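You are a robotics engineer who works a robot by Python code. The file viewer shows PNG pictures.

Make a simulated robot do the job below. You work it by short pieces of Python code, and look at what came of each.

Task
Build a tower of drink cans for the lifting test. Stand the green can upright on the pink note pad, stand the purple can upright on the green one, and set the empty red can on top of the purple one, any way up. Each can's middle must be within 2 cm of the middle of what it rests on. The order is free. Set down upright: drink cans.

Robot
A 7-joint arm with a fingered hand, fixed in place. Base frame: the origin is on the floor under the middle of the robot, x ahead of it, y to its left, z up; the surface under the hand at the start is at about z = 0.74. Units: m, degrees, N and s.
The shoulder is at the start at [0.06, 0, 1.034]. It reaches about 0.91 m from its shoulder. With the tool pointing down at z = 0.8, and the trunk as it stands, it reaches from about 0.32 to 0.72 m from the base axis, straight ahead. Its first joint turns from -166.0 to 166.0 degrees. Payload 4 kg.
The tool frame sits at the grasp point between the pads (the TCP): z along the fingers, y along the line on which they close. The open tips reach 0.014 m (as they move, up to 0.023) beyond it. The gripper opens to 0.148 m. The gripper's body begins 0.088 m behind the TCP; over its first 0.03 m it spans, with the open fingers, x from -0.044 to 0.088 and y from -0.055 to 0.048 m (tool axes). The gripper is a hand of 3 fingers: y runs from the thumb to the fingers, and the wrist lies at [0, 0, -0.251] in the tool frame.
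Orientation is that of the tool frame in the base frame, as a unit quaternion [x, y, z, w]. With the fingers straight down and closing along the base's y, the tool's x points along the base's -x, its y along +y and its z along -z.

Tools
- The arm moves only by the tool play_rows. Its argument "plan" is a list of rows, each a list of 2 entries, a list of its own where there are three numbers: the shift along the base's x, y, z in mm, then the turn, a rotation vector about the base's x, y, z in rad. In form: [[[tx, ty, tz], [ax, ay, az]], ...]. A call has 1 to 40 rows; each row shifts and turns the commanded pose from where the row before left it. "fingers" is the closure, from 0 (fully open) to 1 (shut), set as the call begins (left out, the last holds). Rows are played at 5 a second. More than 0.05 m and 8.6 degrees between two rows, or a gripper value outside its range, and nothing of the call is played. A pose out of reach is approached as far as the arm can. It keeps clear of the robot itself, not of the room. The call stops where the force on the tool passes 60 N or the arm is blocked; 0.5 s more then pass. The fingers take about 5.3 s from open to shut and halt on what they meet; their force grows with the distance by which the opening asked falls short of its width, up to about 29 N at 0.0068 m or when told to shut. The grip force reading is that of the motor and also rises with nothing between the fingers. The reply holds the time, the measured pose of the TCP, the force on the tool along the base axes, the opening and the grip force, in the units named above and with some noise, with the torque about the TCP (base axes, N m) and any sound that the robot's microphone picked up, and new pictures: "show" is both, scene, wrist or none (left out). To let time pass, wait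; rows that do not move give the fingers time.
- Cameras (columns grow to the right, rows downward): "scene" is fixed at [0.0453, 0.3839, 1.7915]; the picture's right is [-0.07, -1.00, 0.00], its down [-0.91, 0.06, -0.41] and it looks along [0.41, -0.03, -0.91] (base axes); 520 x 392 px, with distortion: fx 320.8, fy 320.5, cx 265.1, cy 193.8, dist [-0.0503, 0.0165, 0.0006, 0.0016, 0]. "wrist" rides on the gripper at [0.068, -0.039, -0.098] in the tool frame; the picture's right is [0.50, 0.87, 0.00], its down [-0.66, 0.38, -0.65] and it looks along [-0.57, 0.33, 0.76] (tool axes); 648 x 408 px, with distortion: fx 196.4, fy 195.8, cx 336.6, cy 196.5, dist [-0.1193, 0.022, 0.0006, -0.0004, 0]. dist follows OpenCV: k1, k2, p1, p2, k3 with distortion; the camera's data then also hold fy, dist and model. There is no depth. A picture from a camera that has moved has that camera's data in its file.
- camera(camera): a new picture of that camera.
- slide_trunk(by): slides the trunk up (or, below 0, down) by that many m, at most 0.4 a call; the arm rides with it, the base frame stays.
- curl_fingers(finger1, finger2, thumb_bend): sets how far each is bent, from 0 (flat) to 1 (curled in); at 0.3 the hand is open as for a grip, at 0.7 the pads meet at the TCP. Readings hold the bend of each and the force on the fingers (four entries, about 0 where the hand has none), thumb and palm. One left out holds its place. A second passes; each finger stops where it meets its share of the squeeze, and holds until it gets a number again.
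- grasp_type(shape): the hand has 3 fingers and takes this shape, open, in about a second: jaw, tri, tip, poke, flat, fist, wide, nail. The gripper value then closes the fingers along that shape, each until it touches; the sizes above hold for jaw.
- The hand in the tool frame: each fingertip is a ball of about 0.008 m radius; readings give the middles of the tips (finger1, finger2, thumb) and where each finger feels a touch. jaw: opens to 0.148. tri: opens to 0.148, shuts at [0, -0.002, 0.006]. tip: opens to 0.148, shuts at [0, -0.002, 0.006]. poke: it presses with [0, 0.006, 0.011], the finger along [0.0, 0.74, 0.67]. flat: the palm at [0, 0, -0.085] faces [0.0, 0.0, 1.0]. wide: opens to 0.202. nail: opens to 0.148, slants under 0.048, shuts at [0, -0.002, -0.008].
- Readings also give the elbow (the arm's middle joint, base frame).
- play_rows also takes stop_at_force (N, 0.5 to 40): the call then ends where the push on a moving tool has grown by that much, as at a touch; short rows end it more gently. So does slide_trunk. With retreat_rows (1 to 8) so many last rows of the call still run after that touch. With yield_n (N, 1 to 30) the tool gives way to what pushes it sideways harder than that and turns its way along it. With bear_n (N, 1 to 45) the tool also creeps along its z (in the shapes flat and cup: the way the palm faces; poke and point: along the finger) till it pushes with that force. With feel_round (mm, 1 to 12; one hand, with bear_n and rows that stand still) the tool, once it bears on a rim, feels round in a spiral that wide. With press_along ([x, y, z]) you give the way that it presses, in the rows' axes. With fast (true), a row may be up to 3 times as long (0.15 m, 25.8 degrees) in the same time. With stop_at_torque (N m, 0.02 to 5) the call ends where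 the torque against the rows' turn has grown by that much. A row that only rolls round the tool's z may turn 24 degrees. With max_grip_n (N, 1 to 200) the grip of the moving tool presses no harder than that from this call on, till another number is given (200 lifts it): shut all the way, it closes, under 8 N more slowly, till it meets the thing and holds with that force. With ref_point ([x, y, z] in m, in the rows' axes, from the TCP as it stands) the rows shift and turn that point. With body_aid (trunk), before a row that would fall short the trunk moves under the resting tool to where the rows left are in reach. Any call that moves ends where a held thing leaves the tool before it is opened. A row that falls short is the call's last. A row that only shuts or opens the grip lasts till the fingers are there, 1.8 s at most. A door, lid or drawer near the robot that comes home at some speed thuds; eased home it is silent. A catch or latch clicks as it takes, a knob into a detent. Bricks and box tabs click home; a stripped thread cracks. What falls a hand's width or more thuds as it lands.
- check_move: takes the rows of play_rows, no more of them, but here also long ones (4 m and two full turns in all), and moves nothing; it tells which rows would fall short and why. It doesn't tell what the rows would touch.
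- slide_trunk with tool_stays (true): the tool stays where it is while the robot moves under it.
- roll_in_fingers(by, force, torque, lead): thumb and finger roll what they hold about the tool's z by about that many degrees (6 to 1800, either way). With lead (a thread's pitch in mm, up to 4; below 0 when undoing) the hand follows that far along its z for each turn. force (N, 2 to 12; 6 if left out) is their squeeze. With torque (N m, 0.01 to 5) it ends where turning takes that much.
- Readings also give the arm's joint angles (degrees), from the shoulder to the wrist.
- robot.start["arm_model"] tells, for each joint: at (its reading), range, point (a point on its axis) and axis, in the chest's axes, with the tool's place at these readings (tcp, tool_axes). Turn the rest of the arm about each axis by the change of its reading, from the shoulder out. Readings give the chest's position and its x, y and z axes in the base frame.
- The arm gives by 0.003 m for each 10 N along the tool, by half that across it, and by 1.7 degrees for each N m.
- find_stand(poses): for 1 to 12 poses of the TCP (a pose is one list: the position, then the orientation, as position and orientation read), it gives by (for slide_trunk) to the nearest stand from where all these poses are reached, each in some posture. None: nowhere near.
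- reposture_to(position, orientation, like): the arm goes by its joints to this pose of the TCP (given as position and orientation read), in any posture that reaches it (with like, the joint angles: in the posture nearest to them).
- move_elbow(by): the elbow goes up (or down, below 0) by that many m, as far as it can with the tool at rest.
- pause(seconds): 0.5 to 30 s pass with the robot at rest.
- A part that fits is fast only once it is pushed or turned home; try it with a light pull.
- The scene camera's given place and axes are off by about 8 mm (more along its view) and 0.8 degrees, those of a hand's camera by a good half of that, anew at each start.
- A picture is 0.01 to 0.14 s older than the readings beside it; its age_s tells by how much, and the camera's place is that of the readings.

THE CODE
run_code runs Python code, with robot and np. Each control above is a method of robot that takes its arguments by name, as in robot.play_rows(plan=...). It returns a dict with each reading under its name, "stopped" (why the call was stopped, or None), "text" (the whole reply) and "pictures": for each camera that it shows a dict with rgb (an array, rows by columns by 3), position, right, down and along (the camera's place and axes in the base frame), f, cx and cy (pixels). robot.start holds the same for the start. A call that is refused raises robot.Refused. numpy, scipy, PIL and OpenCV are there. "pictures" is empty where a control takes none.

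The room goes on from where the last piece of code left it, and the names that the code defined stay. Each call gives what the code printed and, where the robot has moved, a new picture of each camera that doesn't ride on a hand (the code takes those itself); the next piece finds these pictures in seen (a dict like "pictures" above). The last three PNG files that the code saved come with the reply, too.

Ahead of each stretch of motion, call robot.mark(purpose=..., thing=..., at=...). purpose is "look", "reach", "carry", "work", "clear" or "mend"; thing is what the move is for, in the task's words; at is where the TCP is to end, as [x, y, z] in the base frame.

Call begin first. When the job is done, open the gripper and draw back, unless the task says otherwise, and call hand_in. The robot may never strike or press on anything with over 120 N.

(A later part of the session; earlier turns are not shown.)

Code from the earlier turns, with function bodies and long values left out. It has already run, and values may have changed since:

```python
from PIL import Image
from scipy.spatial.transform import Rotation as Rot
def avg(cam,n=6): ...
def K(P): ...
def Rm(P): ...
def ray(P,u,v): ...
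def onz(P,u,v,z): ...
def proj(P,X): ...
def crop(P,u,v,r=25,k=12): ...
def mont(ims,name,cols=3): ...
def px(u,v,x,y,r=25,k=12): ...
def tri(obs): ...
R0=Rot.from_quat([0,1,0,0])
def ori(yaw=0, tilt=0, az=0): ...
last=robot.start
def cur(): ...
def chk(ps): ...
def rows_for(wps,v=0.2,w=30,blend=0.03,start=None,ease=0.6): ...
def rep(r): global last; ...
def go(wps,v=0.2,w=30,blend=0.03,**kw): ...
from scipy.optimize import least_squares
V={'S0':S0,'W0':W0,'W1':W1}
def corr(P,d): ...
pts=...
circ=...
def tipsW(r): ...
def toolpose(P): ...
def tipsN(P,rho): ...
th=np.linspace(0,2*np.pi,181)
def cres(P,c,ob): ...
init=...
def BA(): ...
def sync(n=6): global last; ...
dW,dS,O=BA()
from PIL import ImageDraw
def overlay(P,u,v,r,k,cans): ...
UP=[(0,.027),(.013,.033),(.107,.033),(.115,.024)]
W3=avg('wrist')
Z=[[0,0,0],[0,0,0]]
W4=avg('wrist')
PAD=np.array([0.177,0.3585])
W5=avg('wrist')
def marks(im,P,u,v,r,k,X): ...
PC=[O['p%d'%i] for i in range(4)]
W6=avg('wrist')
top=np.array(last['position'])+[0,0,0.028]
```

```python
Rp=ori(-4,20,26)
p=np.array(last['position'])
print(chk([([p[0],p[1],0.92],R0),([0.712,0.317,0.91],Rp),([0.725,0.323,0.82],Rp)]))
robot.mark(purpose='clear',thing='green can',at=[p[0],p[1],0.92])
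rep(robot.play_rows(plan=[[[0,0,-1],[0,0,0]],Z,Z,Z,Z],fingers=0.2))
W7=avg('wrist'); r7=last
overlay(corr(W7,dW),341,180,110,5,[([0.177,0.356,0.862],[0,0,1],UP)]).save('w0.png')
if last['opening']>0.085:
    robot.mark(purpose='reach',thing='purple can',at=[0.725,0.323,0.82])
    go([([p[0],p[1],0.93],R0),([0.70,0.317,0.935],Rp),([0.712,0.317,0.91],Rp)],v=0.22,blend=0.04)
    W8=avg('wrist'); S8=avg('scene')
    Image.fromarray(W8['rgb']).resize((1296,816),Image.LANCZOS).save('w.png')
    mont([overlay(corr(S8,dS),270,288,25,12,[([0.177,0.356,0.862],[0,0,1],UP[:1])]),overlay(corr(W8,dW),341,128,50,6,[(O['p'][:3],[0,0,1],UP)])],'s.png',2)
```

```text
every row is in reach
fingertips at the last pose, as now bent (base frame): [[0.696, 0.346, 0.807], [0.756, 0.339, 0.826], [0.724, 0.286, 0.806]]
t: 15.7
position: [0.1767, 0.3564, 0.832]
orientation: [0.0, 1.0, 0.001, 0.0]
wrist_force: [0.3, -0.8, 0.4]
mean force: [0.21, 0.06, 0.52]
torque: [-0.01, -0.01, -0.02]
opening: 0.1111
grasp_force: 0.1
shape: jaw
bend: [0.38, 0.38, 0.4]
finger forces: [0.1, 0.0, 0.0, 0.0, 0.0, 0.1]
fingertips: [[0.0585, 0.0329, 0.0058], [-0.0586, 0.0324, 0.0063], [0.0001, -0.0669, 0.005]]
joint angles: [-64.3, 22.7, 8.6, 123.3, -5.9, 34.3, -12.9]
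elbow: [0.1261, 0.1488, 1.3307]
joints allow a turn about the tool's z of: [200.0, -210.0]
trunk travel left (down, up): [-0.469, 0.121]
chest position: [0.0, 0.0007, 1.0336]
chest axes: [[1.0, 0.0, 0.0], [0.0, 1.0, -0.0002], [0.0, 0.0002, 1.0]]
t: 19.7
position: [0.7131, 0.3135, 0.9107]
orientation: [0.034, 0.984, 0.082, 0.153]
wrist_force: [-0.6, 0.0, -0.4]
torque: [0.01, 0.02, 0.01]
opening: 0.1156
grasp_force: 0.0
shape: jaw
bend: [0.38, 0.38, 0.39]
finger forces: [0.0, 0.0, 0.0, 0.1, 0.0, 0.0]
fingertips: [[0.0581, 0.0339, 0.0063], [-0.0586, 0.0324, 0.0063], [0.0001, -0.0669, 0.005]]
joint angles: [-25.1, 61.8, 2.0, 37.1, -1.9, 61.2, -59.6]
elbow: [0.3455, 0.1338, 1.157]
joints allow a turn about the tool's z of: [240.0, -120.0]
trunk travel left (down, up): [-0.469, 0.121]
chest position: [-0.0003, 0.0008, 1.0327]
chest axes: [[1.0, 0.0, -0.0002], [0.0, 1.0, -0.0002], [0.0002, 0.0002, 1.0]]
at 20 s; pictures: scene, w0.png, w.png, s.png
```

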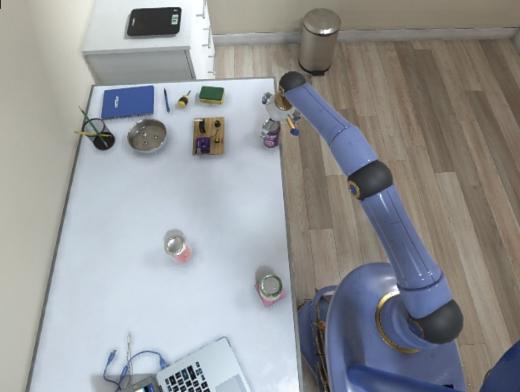

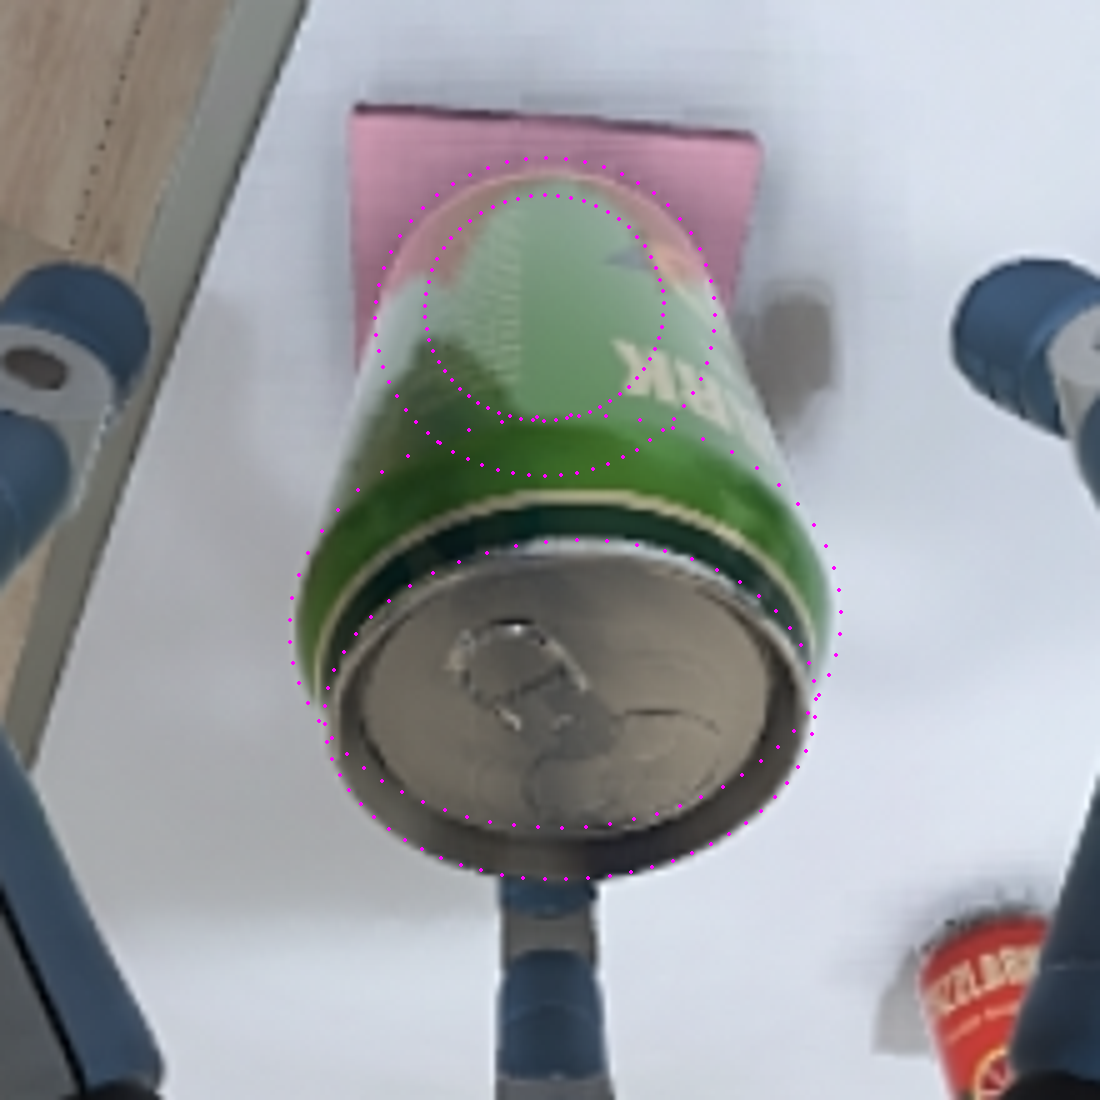

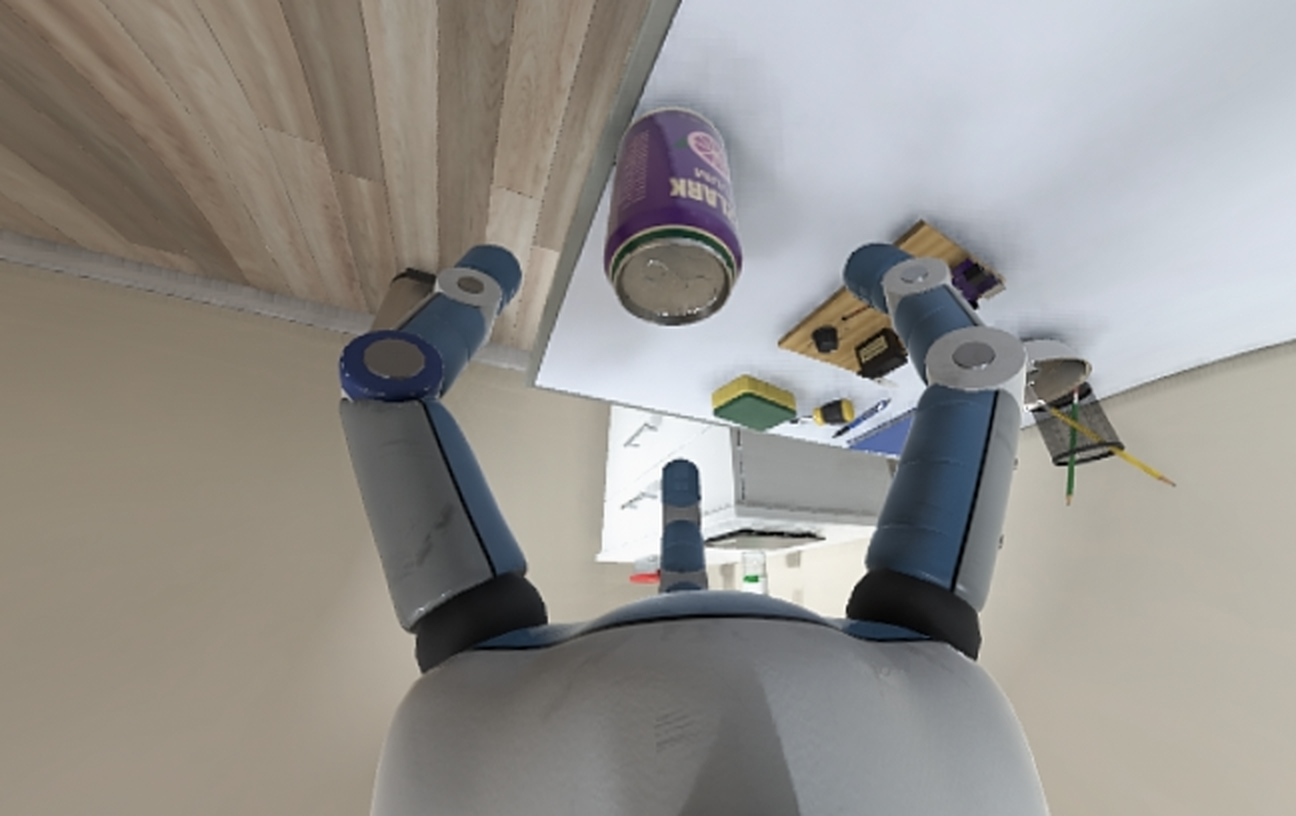

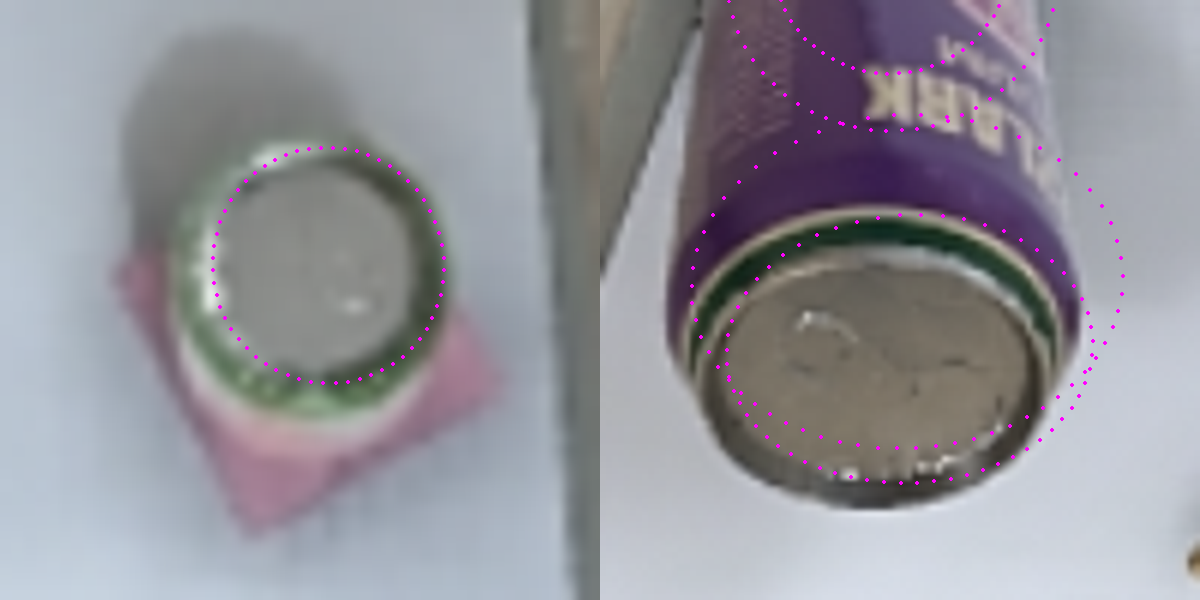

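```python
V.update(W3=W3,W7=W7,W8=W8,S8=S8)
circ['p'].append(('W8',[px(341,128,x-600,y,50,6) for x,y in[(875,246),(697,380),(1050,375),(872,510),(750,468),(1000,463),(760,278),(990,280)]]))
circ['g2'].append(('W3',[px(341,204,x,y,110,5) for x,y in[(560,405),(322,585),(803,580),(560,748),(400,703),(720,703),(400,455),(720,455)]]))
circ['g3']=[('W7',[px(341,180,x,y,110,5) for x,y in[(570,537),(325,712),(815,712),(570,882),(410,838),(730,838),(410,585),(730,582)]]),
 ('S8',[px(270,288,x,y) for x,y in[(320,150),(200,268),(440,268),(320,386)]])]
init['g3']=[.177,.356,.862,.027]
pts['p2'].append(('W7',px(341,180,354,112,110,5))); pts['p3'].append(('W7',px(341,180,764,141,110,5)))
dW,dS,O=BA()
overlay(corr(W8,dW),337,110,70,7,[(O['p'][:3],[0,0,1],UP)]).save('w.png')
print(toolpose(W8)[0],toolpose(W7)[0],toolpose(W3)[0],toolpose(W4)[0])
```

```text
rms 0.9661962433770243 max 3.0872880616620506 [-0.0106  0.0037  0.012  -0.0036  0.0015 -0.0062  0.0074  0.0012 -0.0125
 -0.0026  0.0062  0.0016]
p0 [0.1956 0.4072 0.7449] [0.0006 0.0006 0.0011]
p1 [0.2279 0.3389 0.7449] [0.0007 0.0008 0.0011]
p2 [0.1603 0.3065 0.7449] [0.0006 0.0005 0.0012]
p3 [0.1275 0.3745 0.7449] [0.0005 0.0006 0.0011]
usb [0.0217 0.8329 0.746 ] [0.0012 0.0027 0.0026]
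wh [0.0468 0.791  0.7435] [0.0011 0.0027 0.0028]
g [0.1887 0.5252 0.8537 0.0268] [0.0008 0.0006 0.0019 0.0003]
r [0.3096 0.6378 0.8529 0.0234] [0.0013 0.0012 0.0015 0.0004]
p [0.7322 0.3215 0.8517 0.027 ] [0.0014 0.0008 0.0015 0.0004]
g2 [0.1871 0.5847 0.851  0.0271] [0.0005 0.0005 0.0007 0.0002]
g3 [0.1776 0.3566 0.8613 0.0273] [0.0012 0.0008 0.0013 0.0005]
pad [0.1778 0.3568 0.7449] [np.float64(0.0756), np.float64(0.075), np.float64(0.0755), np.float64(0.0756)]
[0.71283858 0.31522768 0.91040484] [0.17833362 0.35573019 0.83219304] [0.18812633 0.58490038 0.82320556] [0.18814742 0.58529009 0.82325608]
at 20 s; pictures: w.png
```

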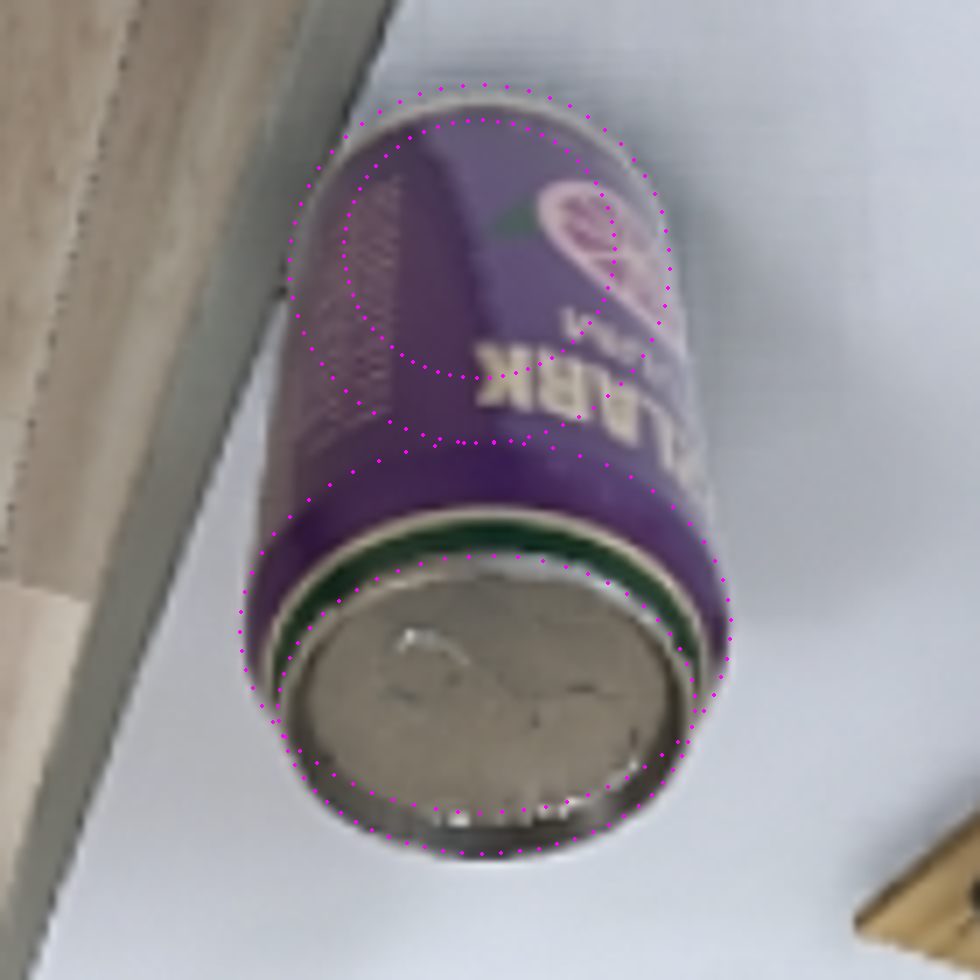

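```python
def setpose(P):
    # average of the last reading and the pose from averaged camera data
    global last
    p,R=toolpose(P); p=p-R@np.array([-0.0003,0,0])
    last=dict(last); last['position']=(0.6*p+0.4*np.array(last['position'])); last['orientation']=Rot.concatenate([Rot.from_matrix(R),Rot.from_quat(last['orientation'])]).mean().as_quat()
setpose(W8)
Rp=ori(-4,21,26); PP=[0.732,0.3214,0.817]
t=chk([(PP,Rp)]); print(t)
if t.startswith('every'):
    go([([0.727,0.319,0.865],Rp),(PP,Rp)],v=0.1,fingers=0.3)
    W9=avg('wrist')
    overlay(corr(W9,dW),341,170,110,5,[(O['p'][:3],[0,0,1],UP)]).save('w.png')
    print(toolpose(W9)[0],[np.linalg.norm(t[:2]-O['p'][:2]).round(4) for t in tipsW(last)],tipsW(last)[:,2])
```

```text
every row is in reach
fingertips at the last pose, as now bent (base frame): [[0.68, 0.364, 0.798], [0.79, 0.351, 0.834], [0.731, 0.259, 0.798]]
t: 21.6
position: [0.7327, 0.325, 0.818]
orientation: [0.035, 0.983, 0.083, 0.161]
wrist_force: [-0.1, 0.1, 0.2]
torque: [-0.02, 0.0, 0.01]
opening: 0.1011
grasp_force: 0.0
shape: jaw
bend: [0.42, 0.42, 0.43]
finger forces: [0.0, 0.0, 0.1, 0.0, 0.0, 0.0]
fingertips: [[0.0521, 0.0299, 0.0059], [-0.0504, 0.0303, 0.0064], [-0.0003, -0.0599, 0.0062]]
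joint angles: [-25.2, 74.2, 2.2, 28.8, -2.4, 56.1, -59.6]
elbow: [0.3594, 0.1415, 1.0879]
joints allow a turn about the tool's z of: [240.0, -120.0]
trunk travel left (down, up): [-0.469, 0.121]
chest position: [-0.0002, 0.0008, 1.0327]
chest axes: [[1.0, 0.0, -0.0003], [0.0, 1.0, -0.0002], [0.0003, 0.0002, 1.0]]
[0.7333901  0.32446811 0.81675799] [np.float64(0.0599), np.float64(0.0594), np.float64(0.0545)] [0.80151828 0.83295891 0.80185385]
at 22 s; pictures: scene, w.png
```

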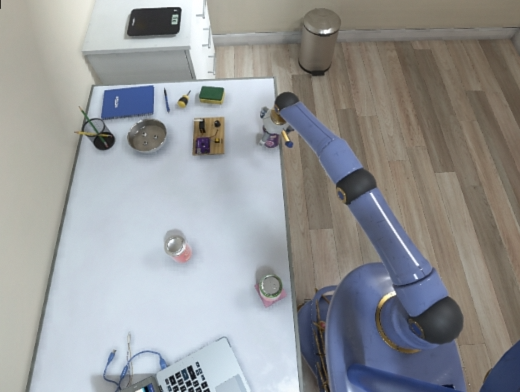

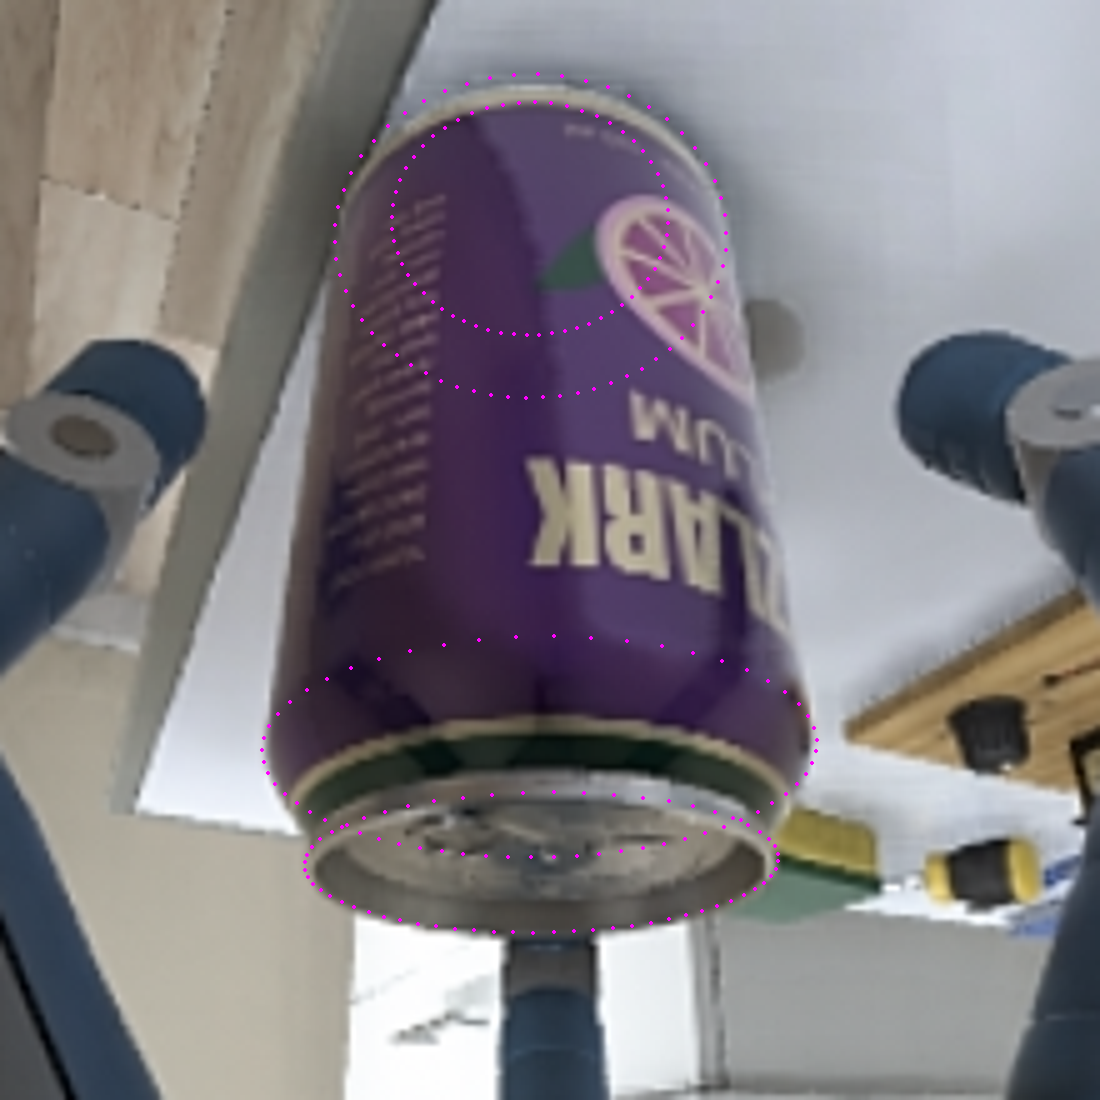

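```python
rep(robot.play_rows(plan=[[[-0.4,-1.3,0],[0,0,0]]]*2+[Z]*8,fingers=1,max_grip_n=16))
W10=avg('wrist'); r10=last
overlay(corr(W10,dW),341,170,110,5,[(O['p'][:3],[0,0,1],UP)]).save('w.png')
print(toolpose(W10)[0],[np.linalg.norm(t[:2]-O['p'][:2]).round(4) for t in tipsW(last)],tipsW(last)[:,2])
```

```text
t: 23.9
position: [0.731, 0.3207, 0.8179]
orientation: [0.034, 0.983, 0.083, 0.161]
wrist_force: [0.0, -0.4, -0.3]
mean force: [-0.06, -0.27, -0.04]
torque: [-0.06, 0.11, 0.02]
opening: 0.0639
grasp_force: 16.0
shape: jaw
bend: [0.53, 0.55, 0.52]
finger forces: [14.2, 12.7, 0.0, 0.0, 14.4, 0.0]
fingertips: [[0.0337, 0.0203, 0.0065], [-0.0318, 0.0184, 0.0055], [-0.0001, -0.0403, 0.0045]]
touch: [[0.0301, 0.0173, 0.0057], [-0.0269, 0.0165, 0.0041], [0.001, -0.0345, 0.0063]]
joint angles: [-24.9, 72.7, 2.2, 32.0, -2.4, 54.5, -59.7]
elbow: [0.3607, 0.1387, 1.0987]
joints allow a turn about the tool's z of: [240.0, -120.0]
trunk travel left (down, up): [-0.469, 0.121]
chest position: [-0.0003, 0.0007, 1.0326]
chest axes: [[1.0, -0.0001, -0.0002], [0.0001, 1.0, -0.0001], [0.0002, 0.0001, 1.0]]
[0.73065154 0.32131873 0.81648762] [np.float64(0.0381), np.float64(0.0349), np.float64(0.0398)] [0.80488623 0.82584745 0.80671081]
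at 24 s; pictures: scene, w.png
```

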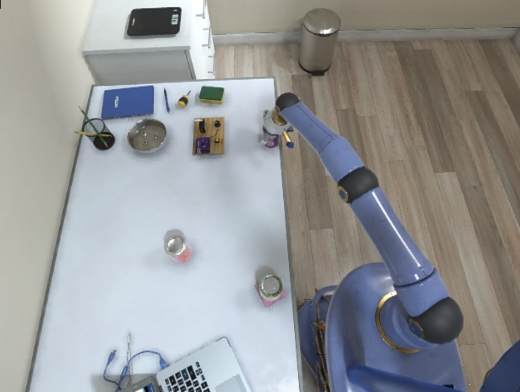

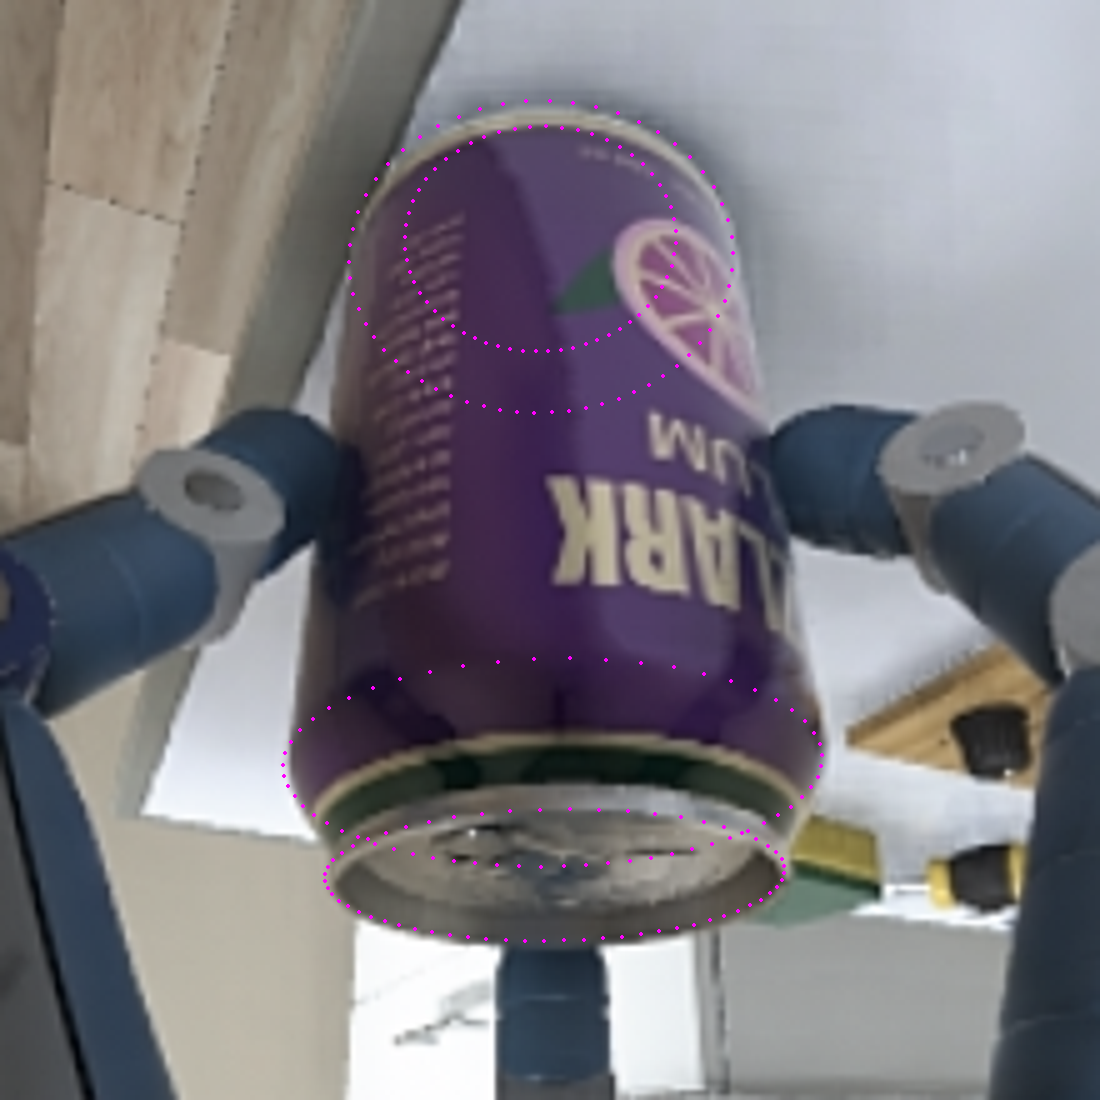

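```python
setpose(W10); p,R=cur()
G=O['g3'][:2]
wps=[([p[0]-0.012,p[1],0.875],R),([0.32,0.355,0.99],R),([G[0],G[1],0.99],R),([G[0]-0.001,G[1],0.96],R)]
t=chk(wps); print(t)
if t.startswith('every'):
    robot.mark(purpose='carry',thing='purple can',at=[G[0],G[1],0.941])
    go(wps,v=0.19,blend=0.04)
    W11=avg('wrist'); S11=avg('scene')
    def rel(Pa,Pb,top,ax):
        pa,Ra=toolpose(Pa); pb,Rb=toolpose(Pb); M=Rb@Ra.T
        return pb+M@(np.array(top)-pa),M@np.array(ax,float)
    top,ax=rel(W10,W11,O['p'][:3],[0,0,1]); print(top,ax)
    overlay(corr(W11,dW),341,150,120,5,[(top,ax,UP),(O['g3'][:3],[0,0,1],UP)]).save('w.png')
    crop(S11,270,285,50,10).save('s.png')
```

```text
every row is in reach
fingertips at the last pose, as now bent (base frame): [[0.147, 0.381, 0.946], [0.209, 0.372, 0.968], [0.177, 0.318, 0.947]]
t: 28.4
position: [0.1772, 0.3573, 0.9582]
orientation: [0.034, 0.982, 0.085, 0.164]
wrist_force: [0.5, -0.1, -3.1]
torque: [0.01, 0.03, 0.01]
opening: 0.0639
grasp_force: 15.5
shape: jaw
bend: [0.53, 0.55, 0.52]
finger forces: [14.6, 13.0, 0.0, 0.1, 15.1, 0.0]
fingertips: [[0.0348, 0.0194, 0.0066], [-0.0308, 0.018, 0.0054], [0.0, -0.0395, 0.0056]]
touch: [[0.0309, 0.0172, 0.0058], [-0.0271, 0.0162, 0.0033], [0.0013, -0.0363, 0.006]]
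joint angles: [-72.5, 1.7, 11.4, 127.5, -27.5, 42.6, 17.1]
elbow: [0.0652, 0.0438, 1.3701]
joints allow a turn about the tool's z of: [150.0, -190.0]
trunk travel left (down, up): [-0.469, 0.121]
chest position: [0.0002, 0.0011, 1.0338]
chest axes: [[1.0, 0.0, -0.0001], [0.0, 1.0, -0.0004], [0.0001, 0.0004, 1.0]]
[0.17812655 0.35750882 0.99371476] [-0.00787885 -0.00369674  0.99997112]
at 28 s; pictures: scene, w.png, s.png
```

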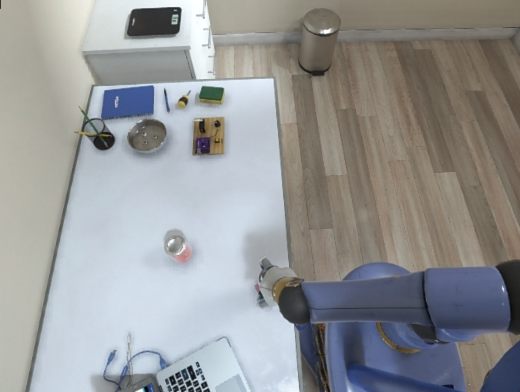

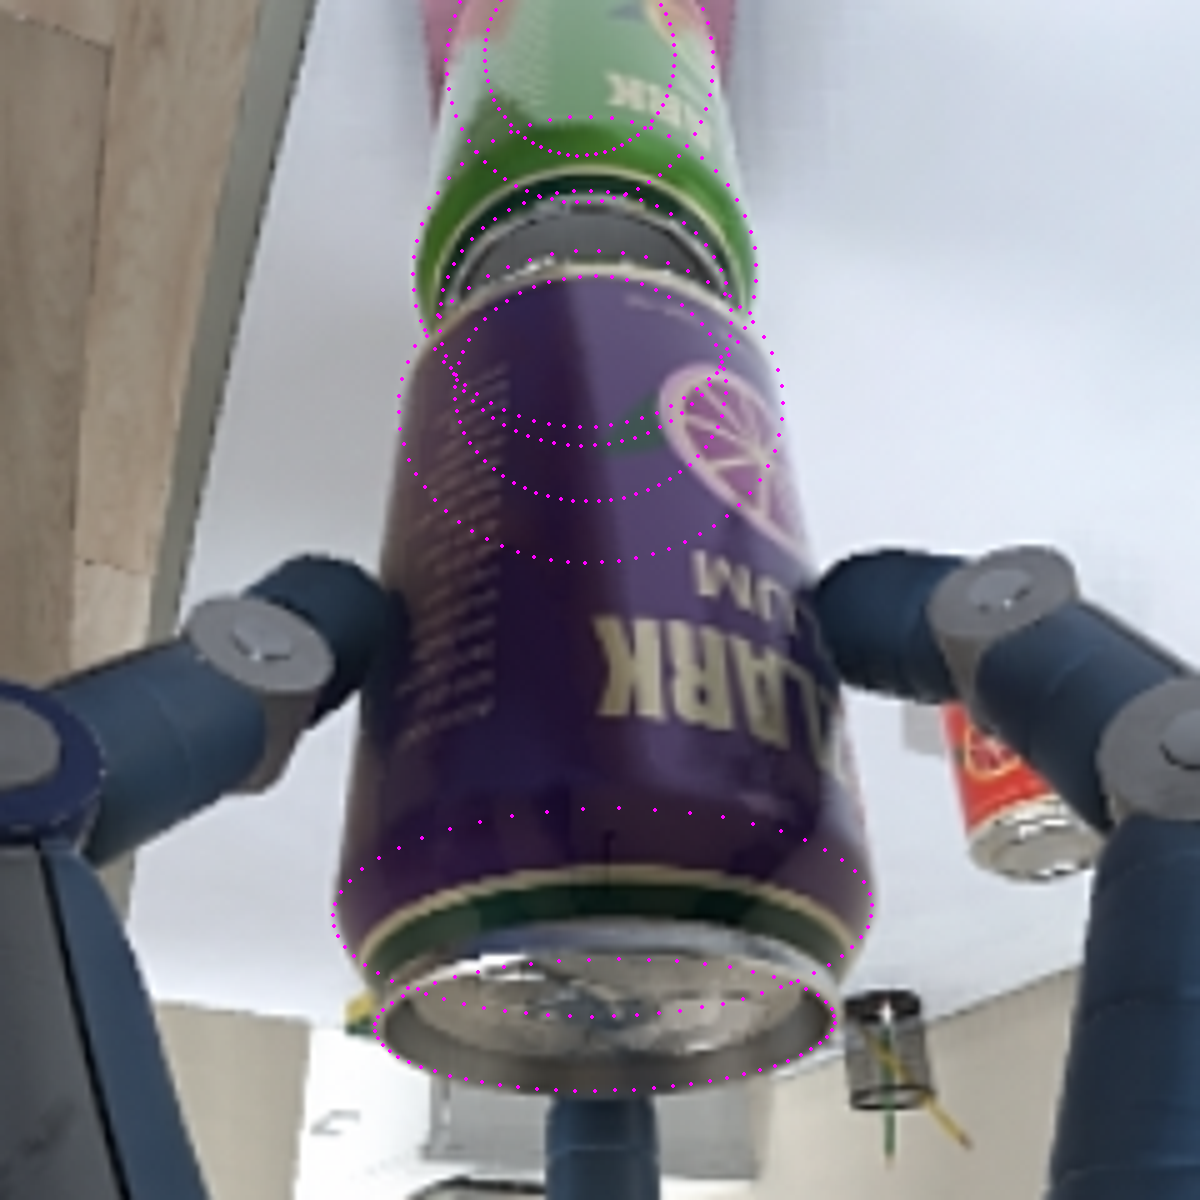

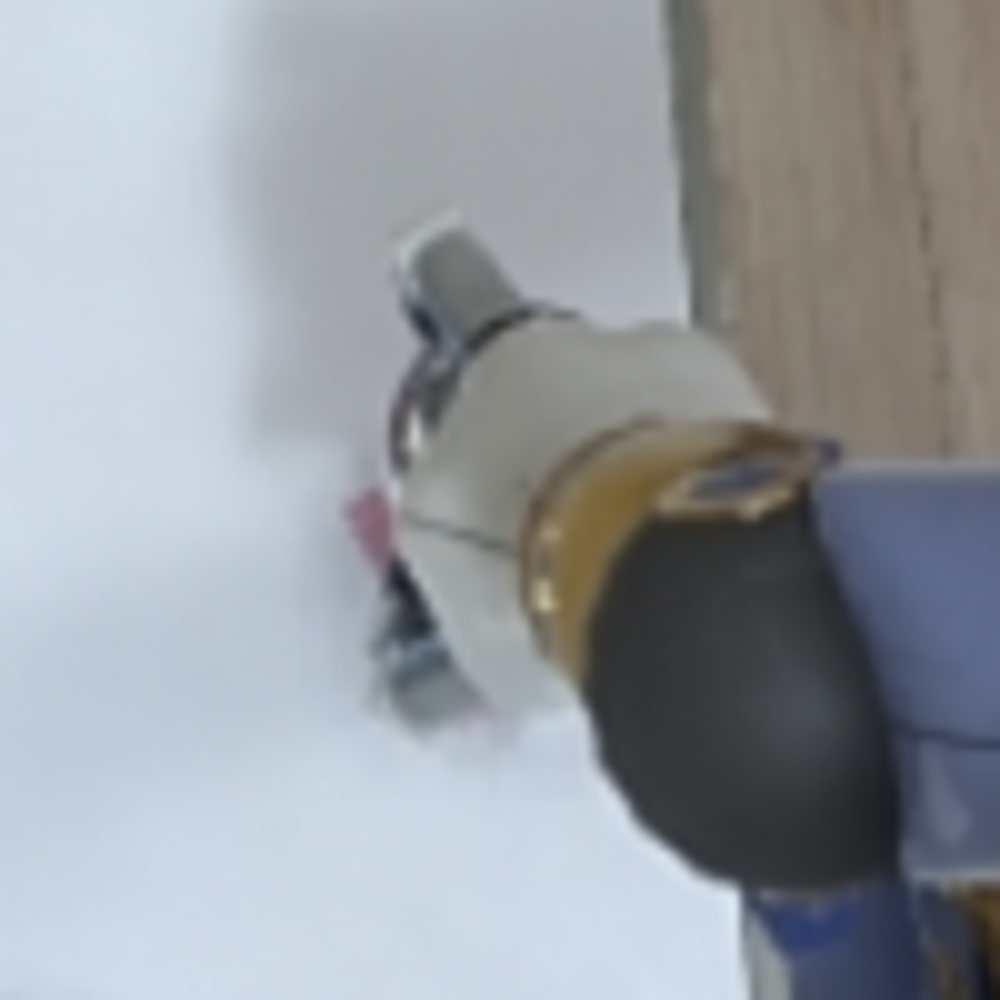

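```python
from scipy.ndimage import map_coordinates, gaussian_filter
def feat(P,s):
    g=np.log(P['rgb'].astype(float)[...,:2].mean(2)+25); h=gaussian_filter(g,s)-gaussian_filter(g,3*s+1)
    return h/np.sqrt(gaussian_filter(h*h,8)+0.002)
def surf(P,top,hs,rs,amax=55):
    a0=np.arctan2(*(P['position']-top)[[1,0]]); A=a0+np.radians(np.linspace(-amax,amax,70))
    return np.array([[r*np.cos(a),r*np.sin(a),-h] for h,r in zip(hs,rs) for a in A])
def track(Pa,Pb,top,X,x0=None):
    Ca,Cb=corr(Pa,dW),corr(Pb,dW); pa,Ra=toolpose(Pa); pb,Rb=toolpose(Pb); M=Rb@Ra.T; t0=pb+M@(top-pa)
    c=np.array([0,0,-0.04]); x=np.zeros(6) if x0 is None else x0
    def T(x,X): return t0+x[3:]+(c+Rot.from_rotvec(x[:3]).apply(X-c))@M.T
    Ua=proj(Ca,top+X)
    for s in(2.5,1.5,0.8):
        fa,fb=feat(Pa,s),feat(Pb,s); ref=map_coordinates(fa,Ua.T[::-1],order=1)
        sol=least_squares(lambda x:map_coordinates(fb,proj(Cb,T(x,X)).T[::-1],order=1)-ref,x,x_scale=[.02]*3+[.001]*3,loss='soft_l1',f_scale=0.4); x=sol.x
    tp,bt=T(x,np.array([[0,0,0],[0,0,-0.115]]))
    print('corr',np.corrcoef(ref,ref+sol.fun)[0,1].round(2),'rot',np.degrees(x[:3]).round(2),'top',tp.round(4),'bot',bt.round(4),'axis',((tp-bt)/.115).round(4))
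    return tp,bt
hs=np.r_[np.linspace(0,0.013,12),np.linspace(0.022,0.106,70)]; rs=np.interp(hs,[0,.003,.004,.013,.2],[.027,.027,.0265,.033,.033])
tp=O['p'][:3]; Xp=surf(corr(W9,dW),tp,hs,rs)
Xp=np.vstack([Xp]+[np.c_[r*np.cos(th),r*np.sin(th),0*th] for r in(.0255,.0265,.0275)])
track(W9,W10,tp,Xp); a,b=track(W9,W11,tp,Xp)
overlay(corr(W11,dW),339,60,50,11,[(a,a-b,[(.104,.033)]),(O['g3'][:3],[0,0,1],UP[:2])]).save('w.png')
overlay(corr(W11,dW),341,150,120,5,[(a,a-b,UP)]).save('w2.png')
```

```text
corr 0.94 rot [ 0.14 -0.68 -0.09] top [0.7303 0.3213 0.8522] bot [0.7316 0.3213 0.7372] axis [-1.120e-02 -2.000e-04  9.999e-01]
corr 0.74 rot [ 0.69 -1.84  0.49] top [0.175  0.3565 0.9939] bot [0.1795 0.3581 0.879 ] axis [-0.0392 -0.0137  0.9991]
at 28 s; pictures: w.png, w2.png
```

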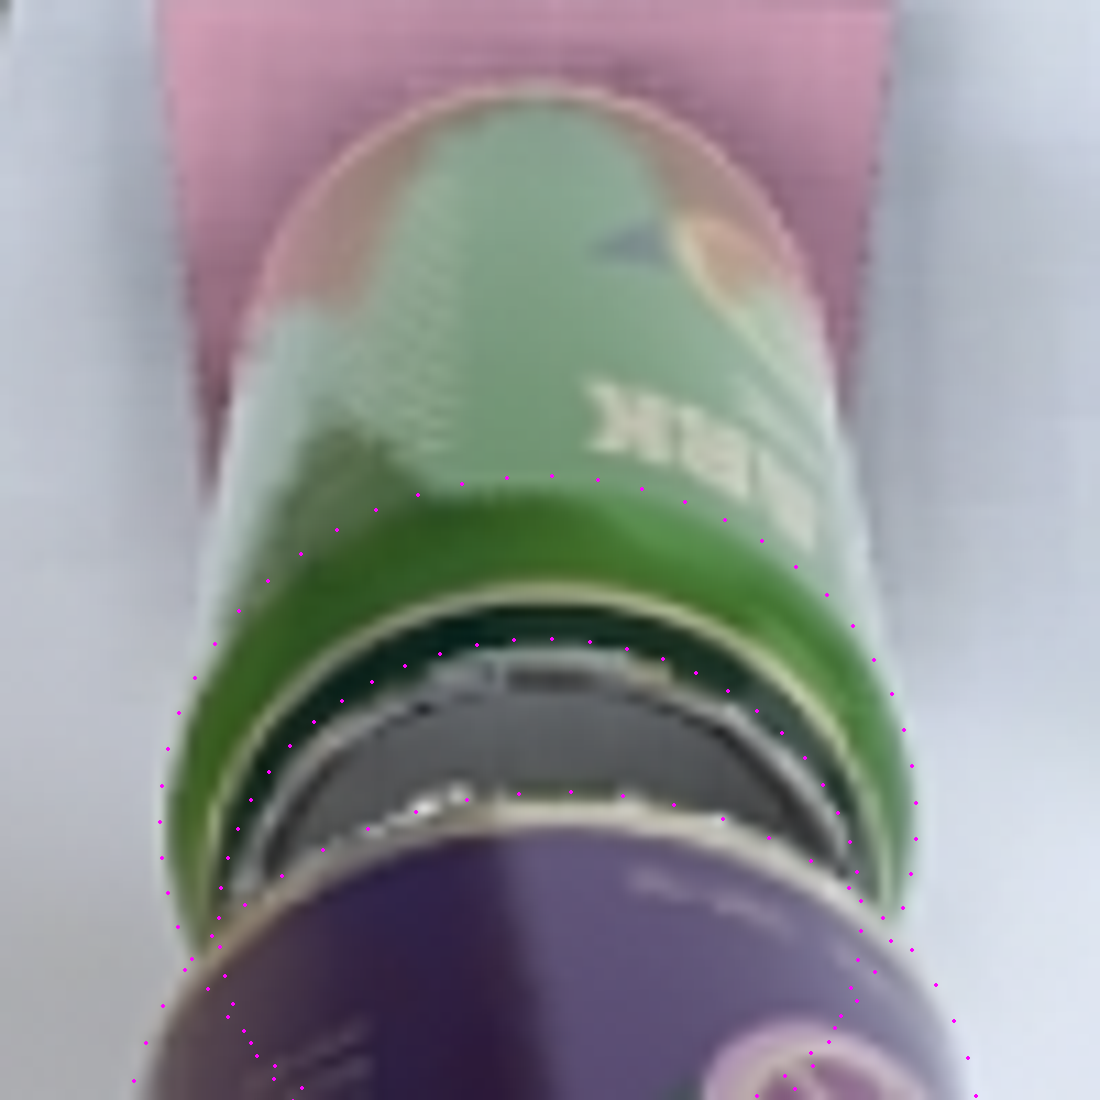

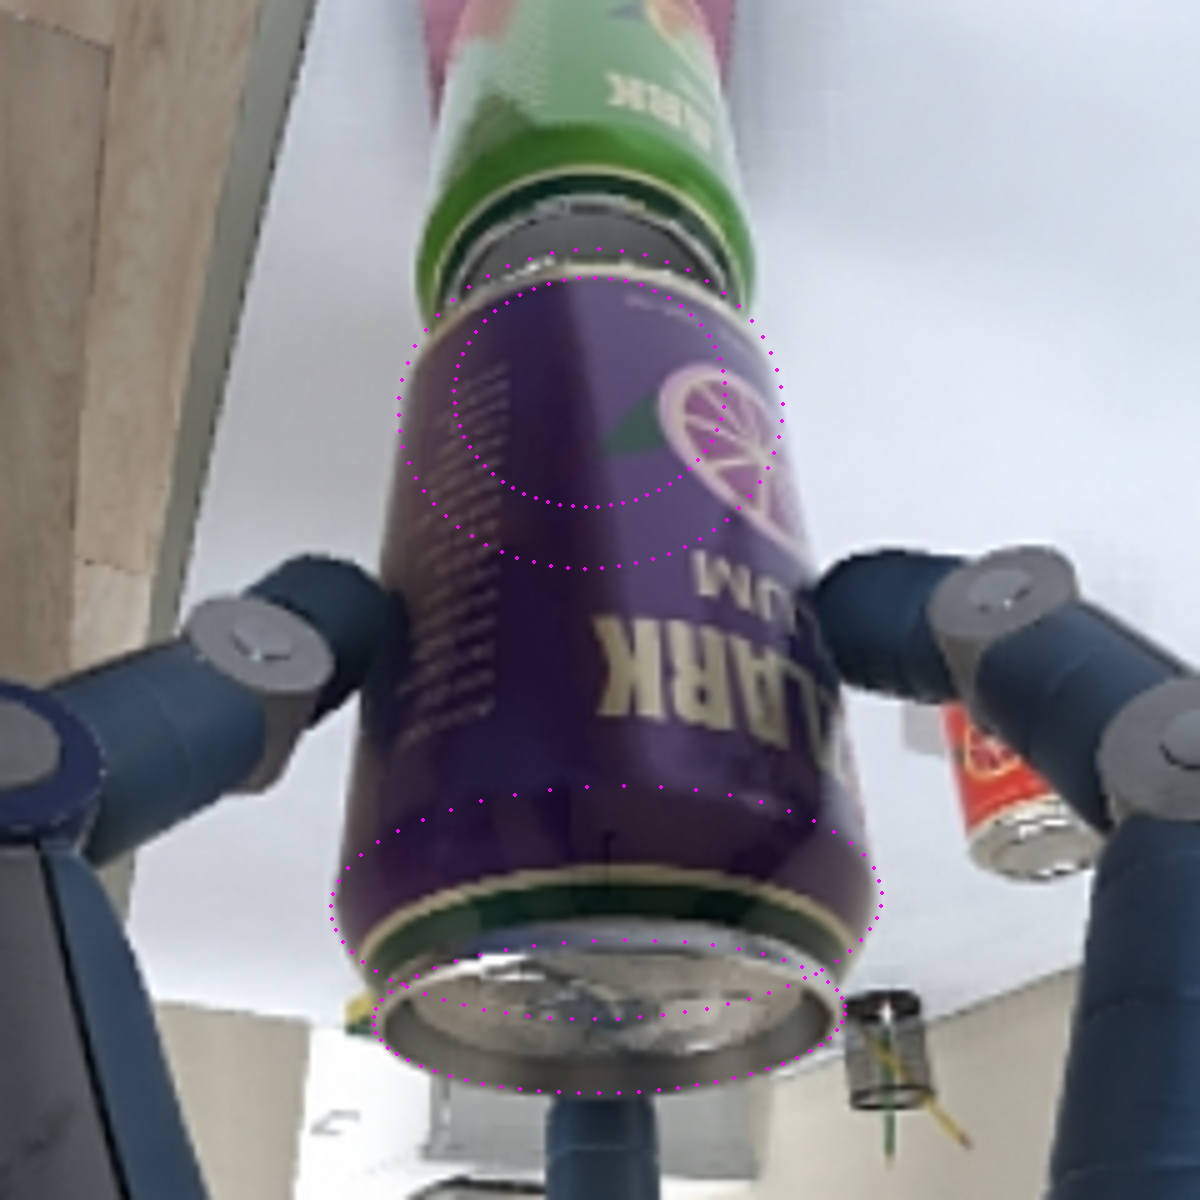

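```python
setpose(W11); p,R=cur()
rv=np.array([-0.0137,0.0392,0]); d=(np.array([0.178,0.357])-b[:2])*1000
plan=[[[d[0]/3,d[1]/3,-4],(rv/3).tolist()]]*3+[[[0,0,-2.5],[0,0,0]]]+[[[0,0,-1.5],[0,0,0]]]*10
rep(robot.play_rows(plan=plan,ref_point=(b-p).tolist(),stop_at_force=3.5))
W12=avg('wrist')
a,b=track(W9,W12,tp,Xp)
overlay(corr(W12,dW),339,60,50,11,[(a,a-b,[(.104,.033)]),(O['g3'][:3],[0,0,1],UP[:2])]).save('w.png')
overlay(corr(W12,dW),341,150,120,5,[(a,a-b,UP)]).save('w2.png')
```

```text
t: 30.6
position: [0.1791, 0.3561, 0.9413]
orientation: [0.037, 0.986, 0.08, 0.144]
wrist_force: [-0.4, -0.2, -2.0]
torque: [-0.09, 0.02, 0.03]
opening: 0.0636
grasp_force: 15.9
shape: jaw
bend: [0.53, 0.55, 0.52]
finger forces: [14.6, 11.9, 0.0, 0.1, 15.3, 0.1]
fingertips: [[0.0348, 0.0194, 0.0066], [-0.0308, 0.018, 0.0054], [0.0004, -0.0401, 0.0049]]
touch: [[0.0308, 0.0166, 0.0054], [-0.0267, 0.0157, 0.0041], [0.0008, -0.0363, 0.0062]]
joint angles: [-71.3, 3.6, 10.8, 128.2, -25.6, 40.0, 14.9]
elbow: [0.0701, 0.0549, 1.3717]
joints allow a turn about the tool's z of: [160.0, -190.0]
trunk travel left (down, up): [-0.469, 0.121]
chest position: [0.0001, 0.0009, 1.0338]
chest axes: [[1.0, 0.0, 0.0], [0.0, 1.0, -0.0002], [0.0, 0.0002, 1.0]]
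stopped in row 9: the force on the tool changed by as much as was asked; the commanded pose now lies on the row's line, as far along as the tool got
corr 0.72 rot [ 0.55 -1.96  0.37] top [0.1789 0.3569 0.9768] bot [0.179  0.3571 0.8618] axis [-0.0011 -0.0021  1.    ]
at 31 s; pictures: scene, w.png, w2.png
```

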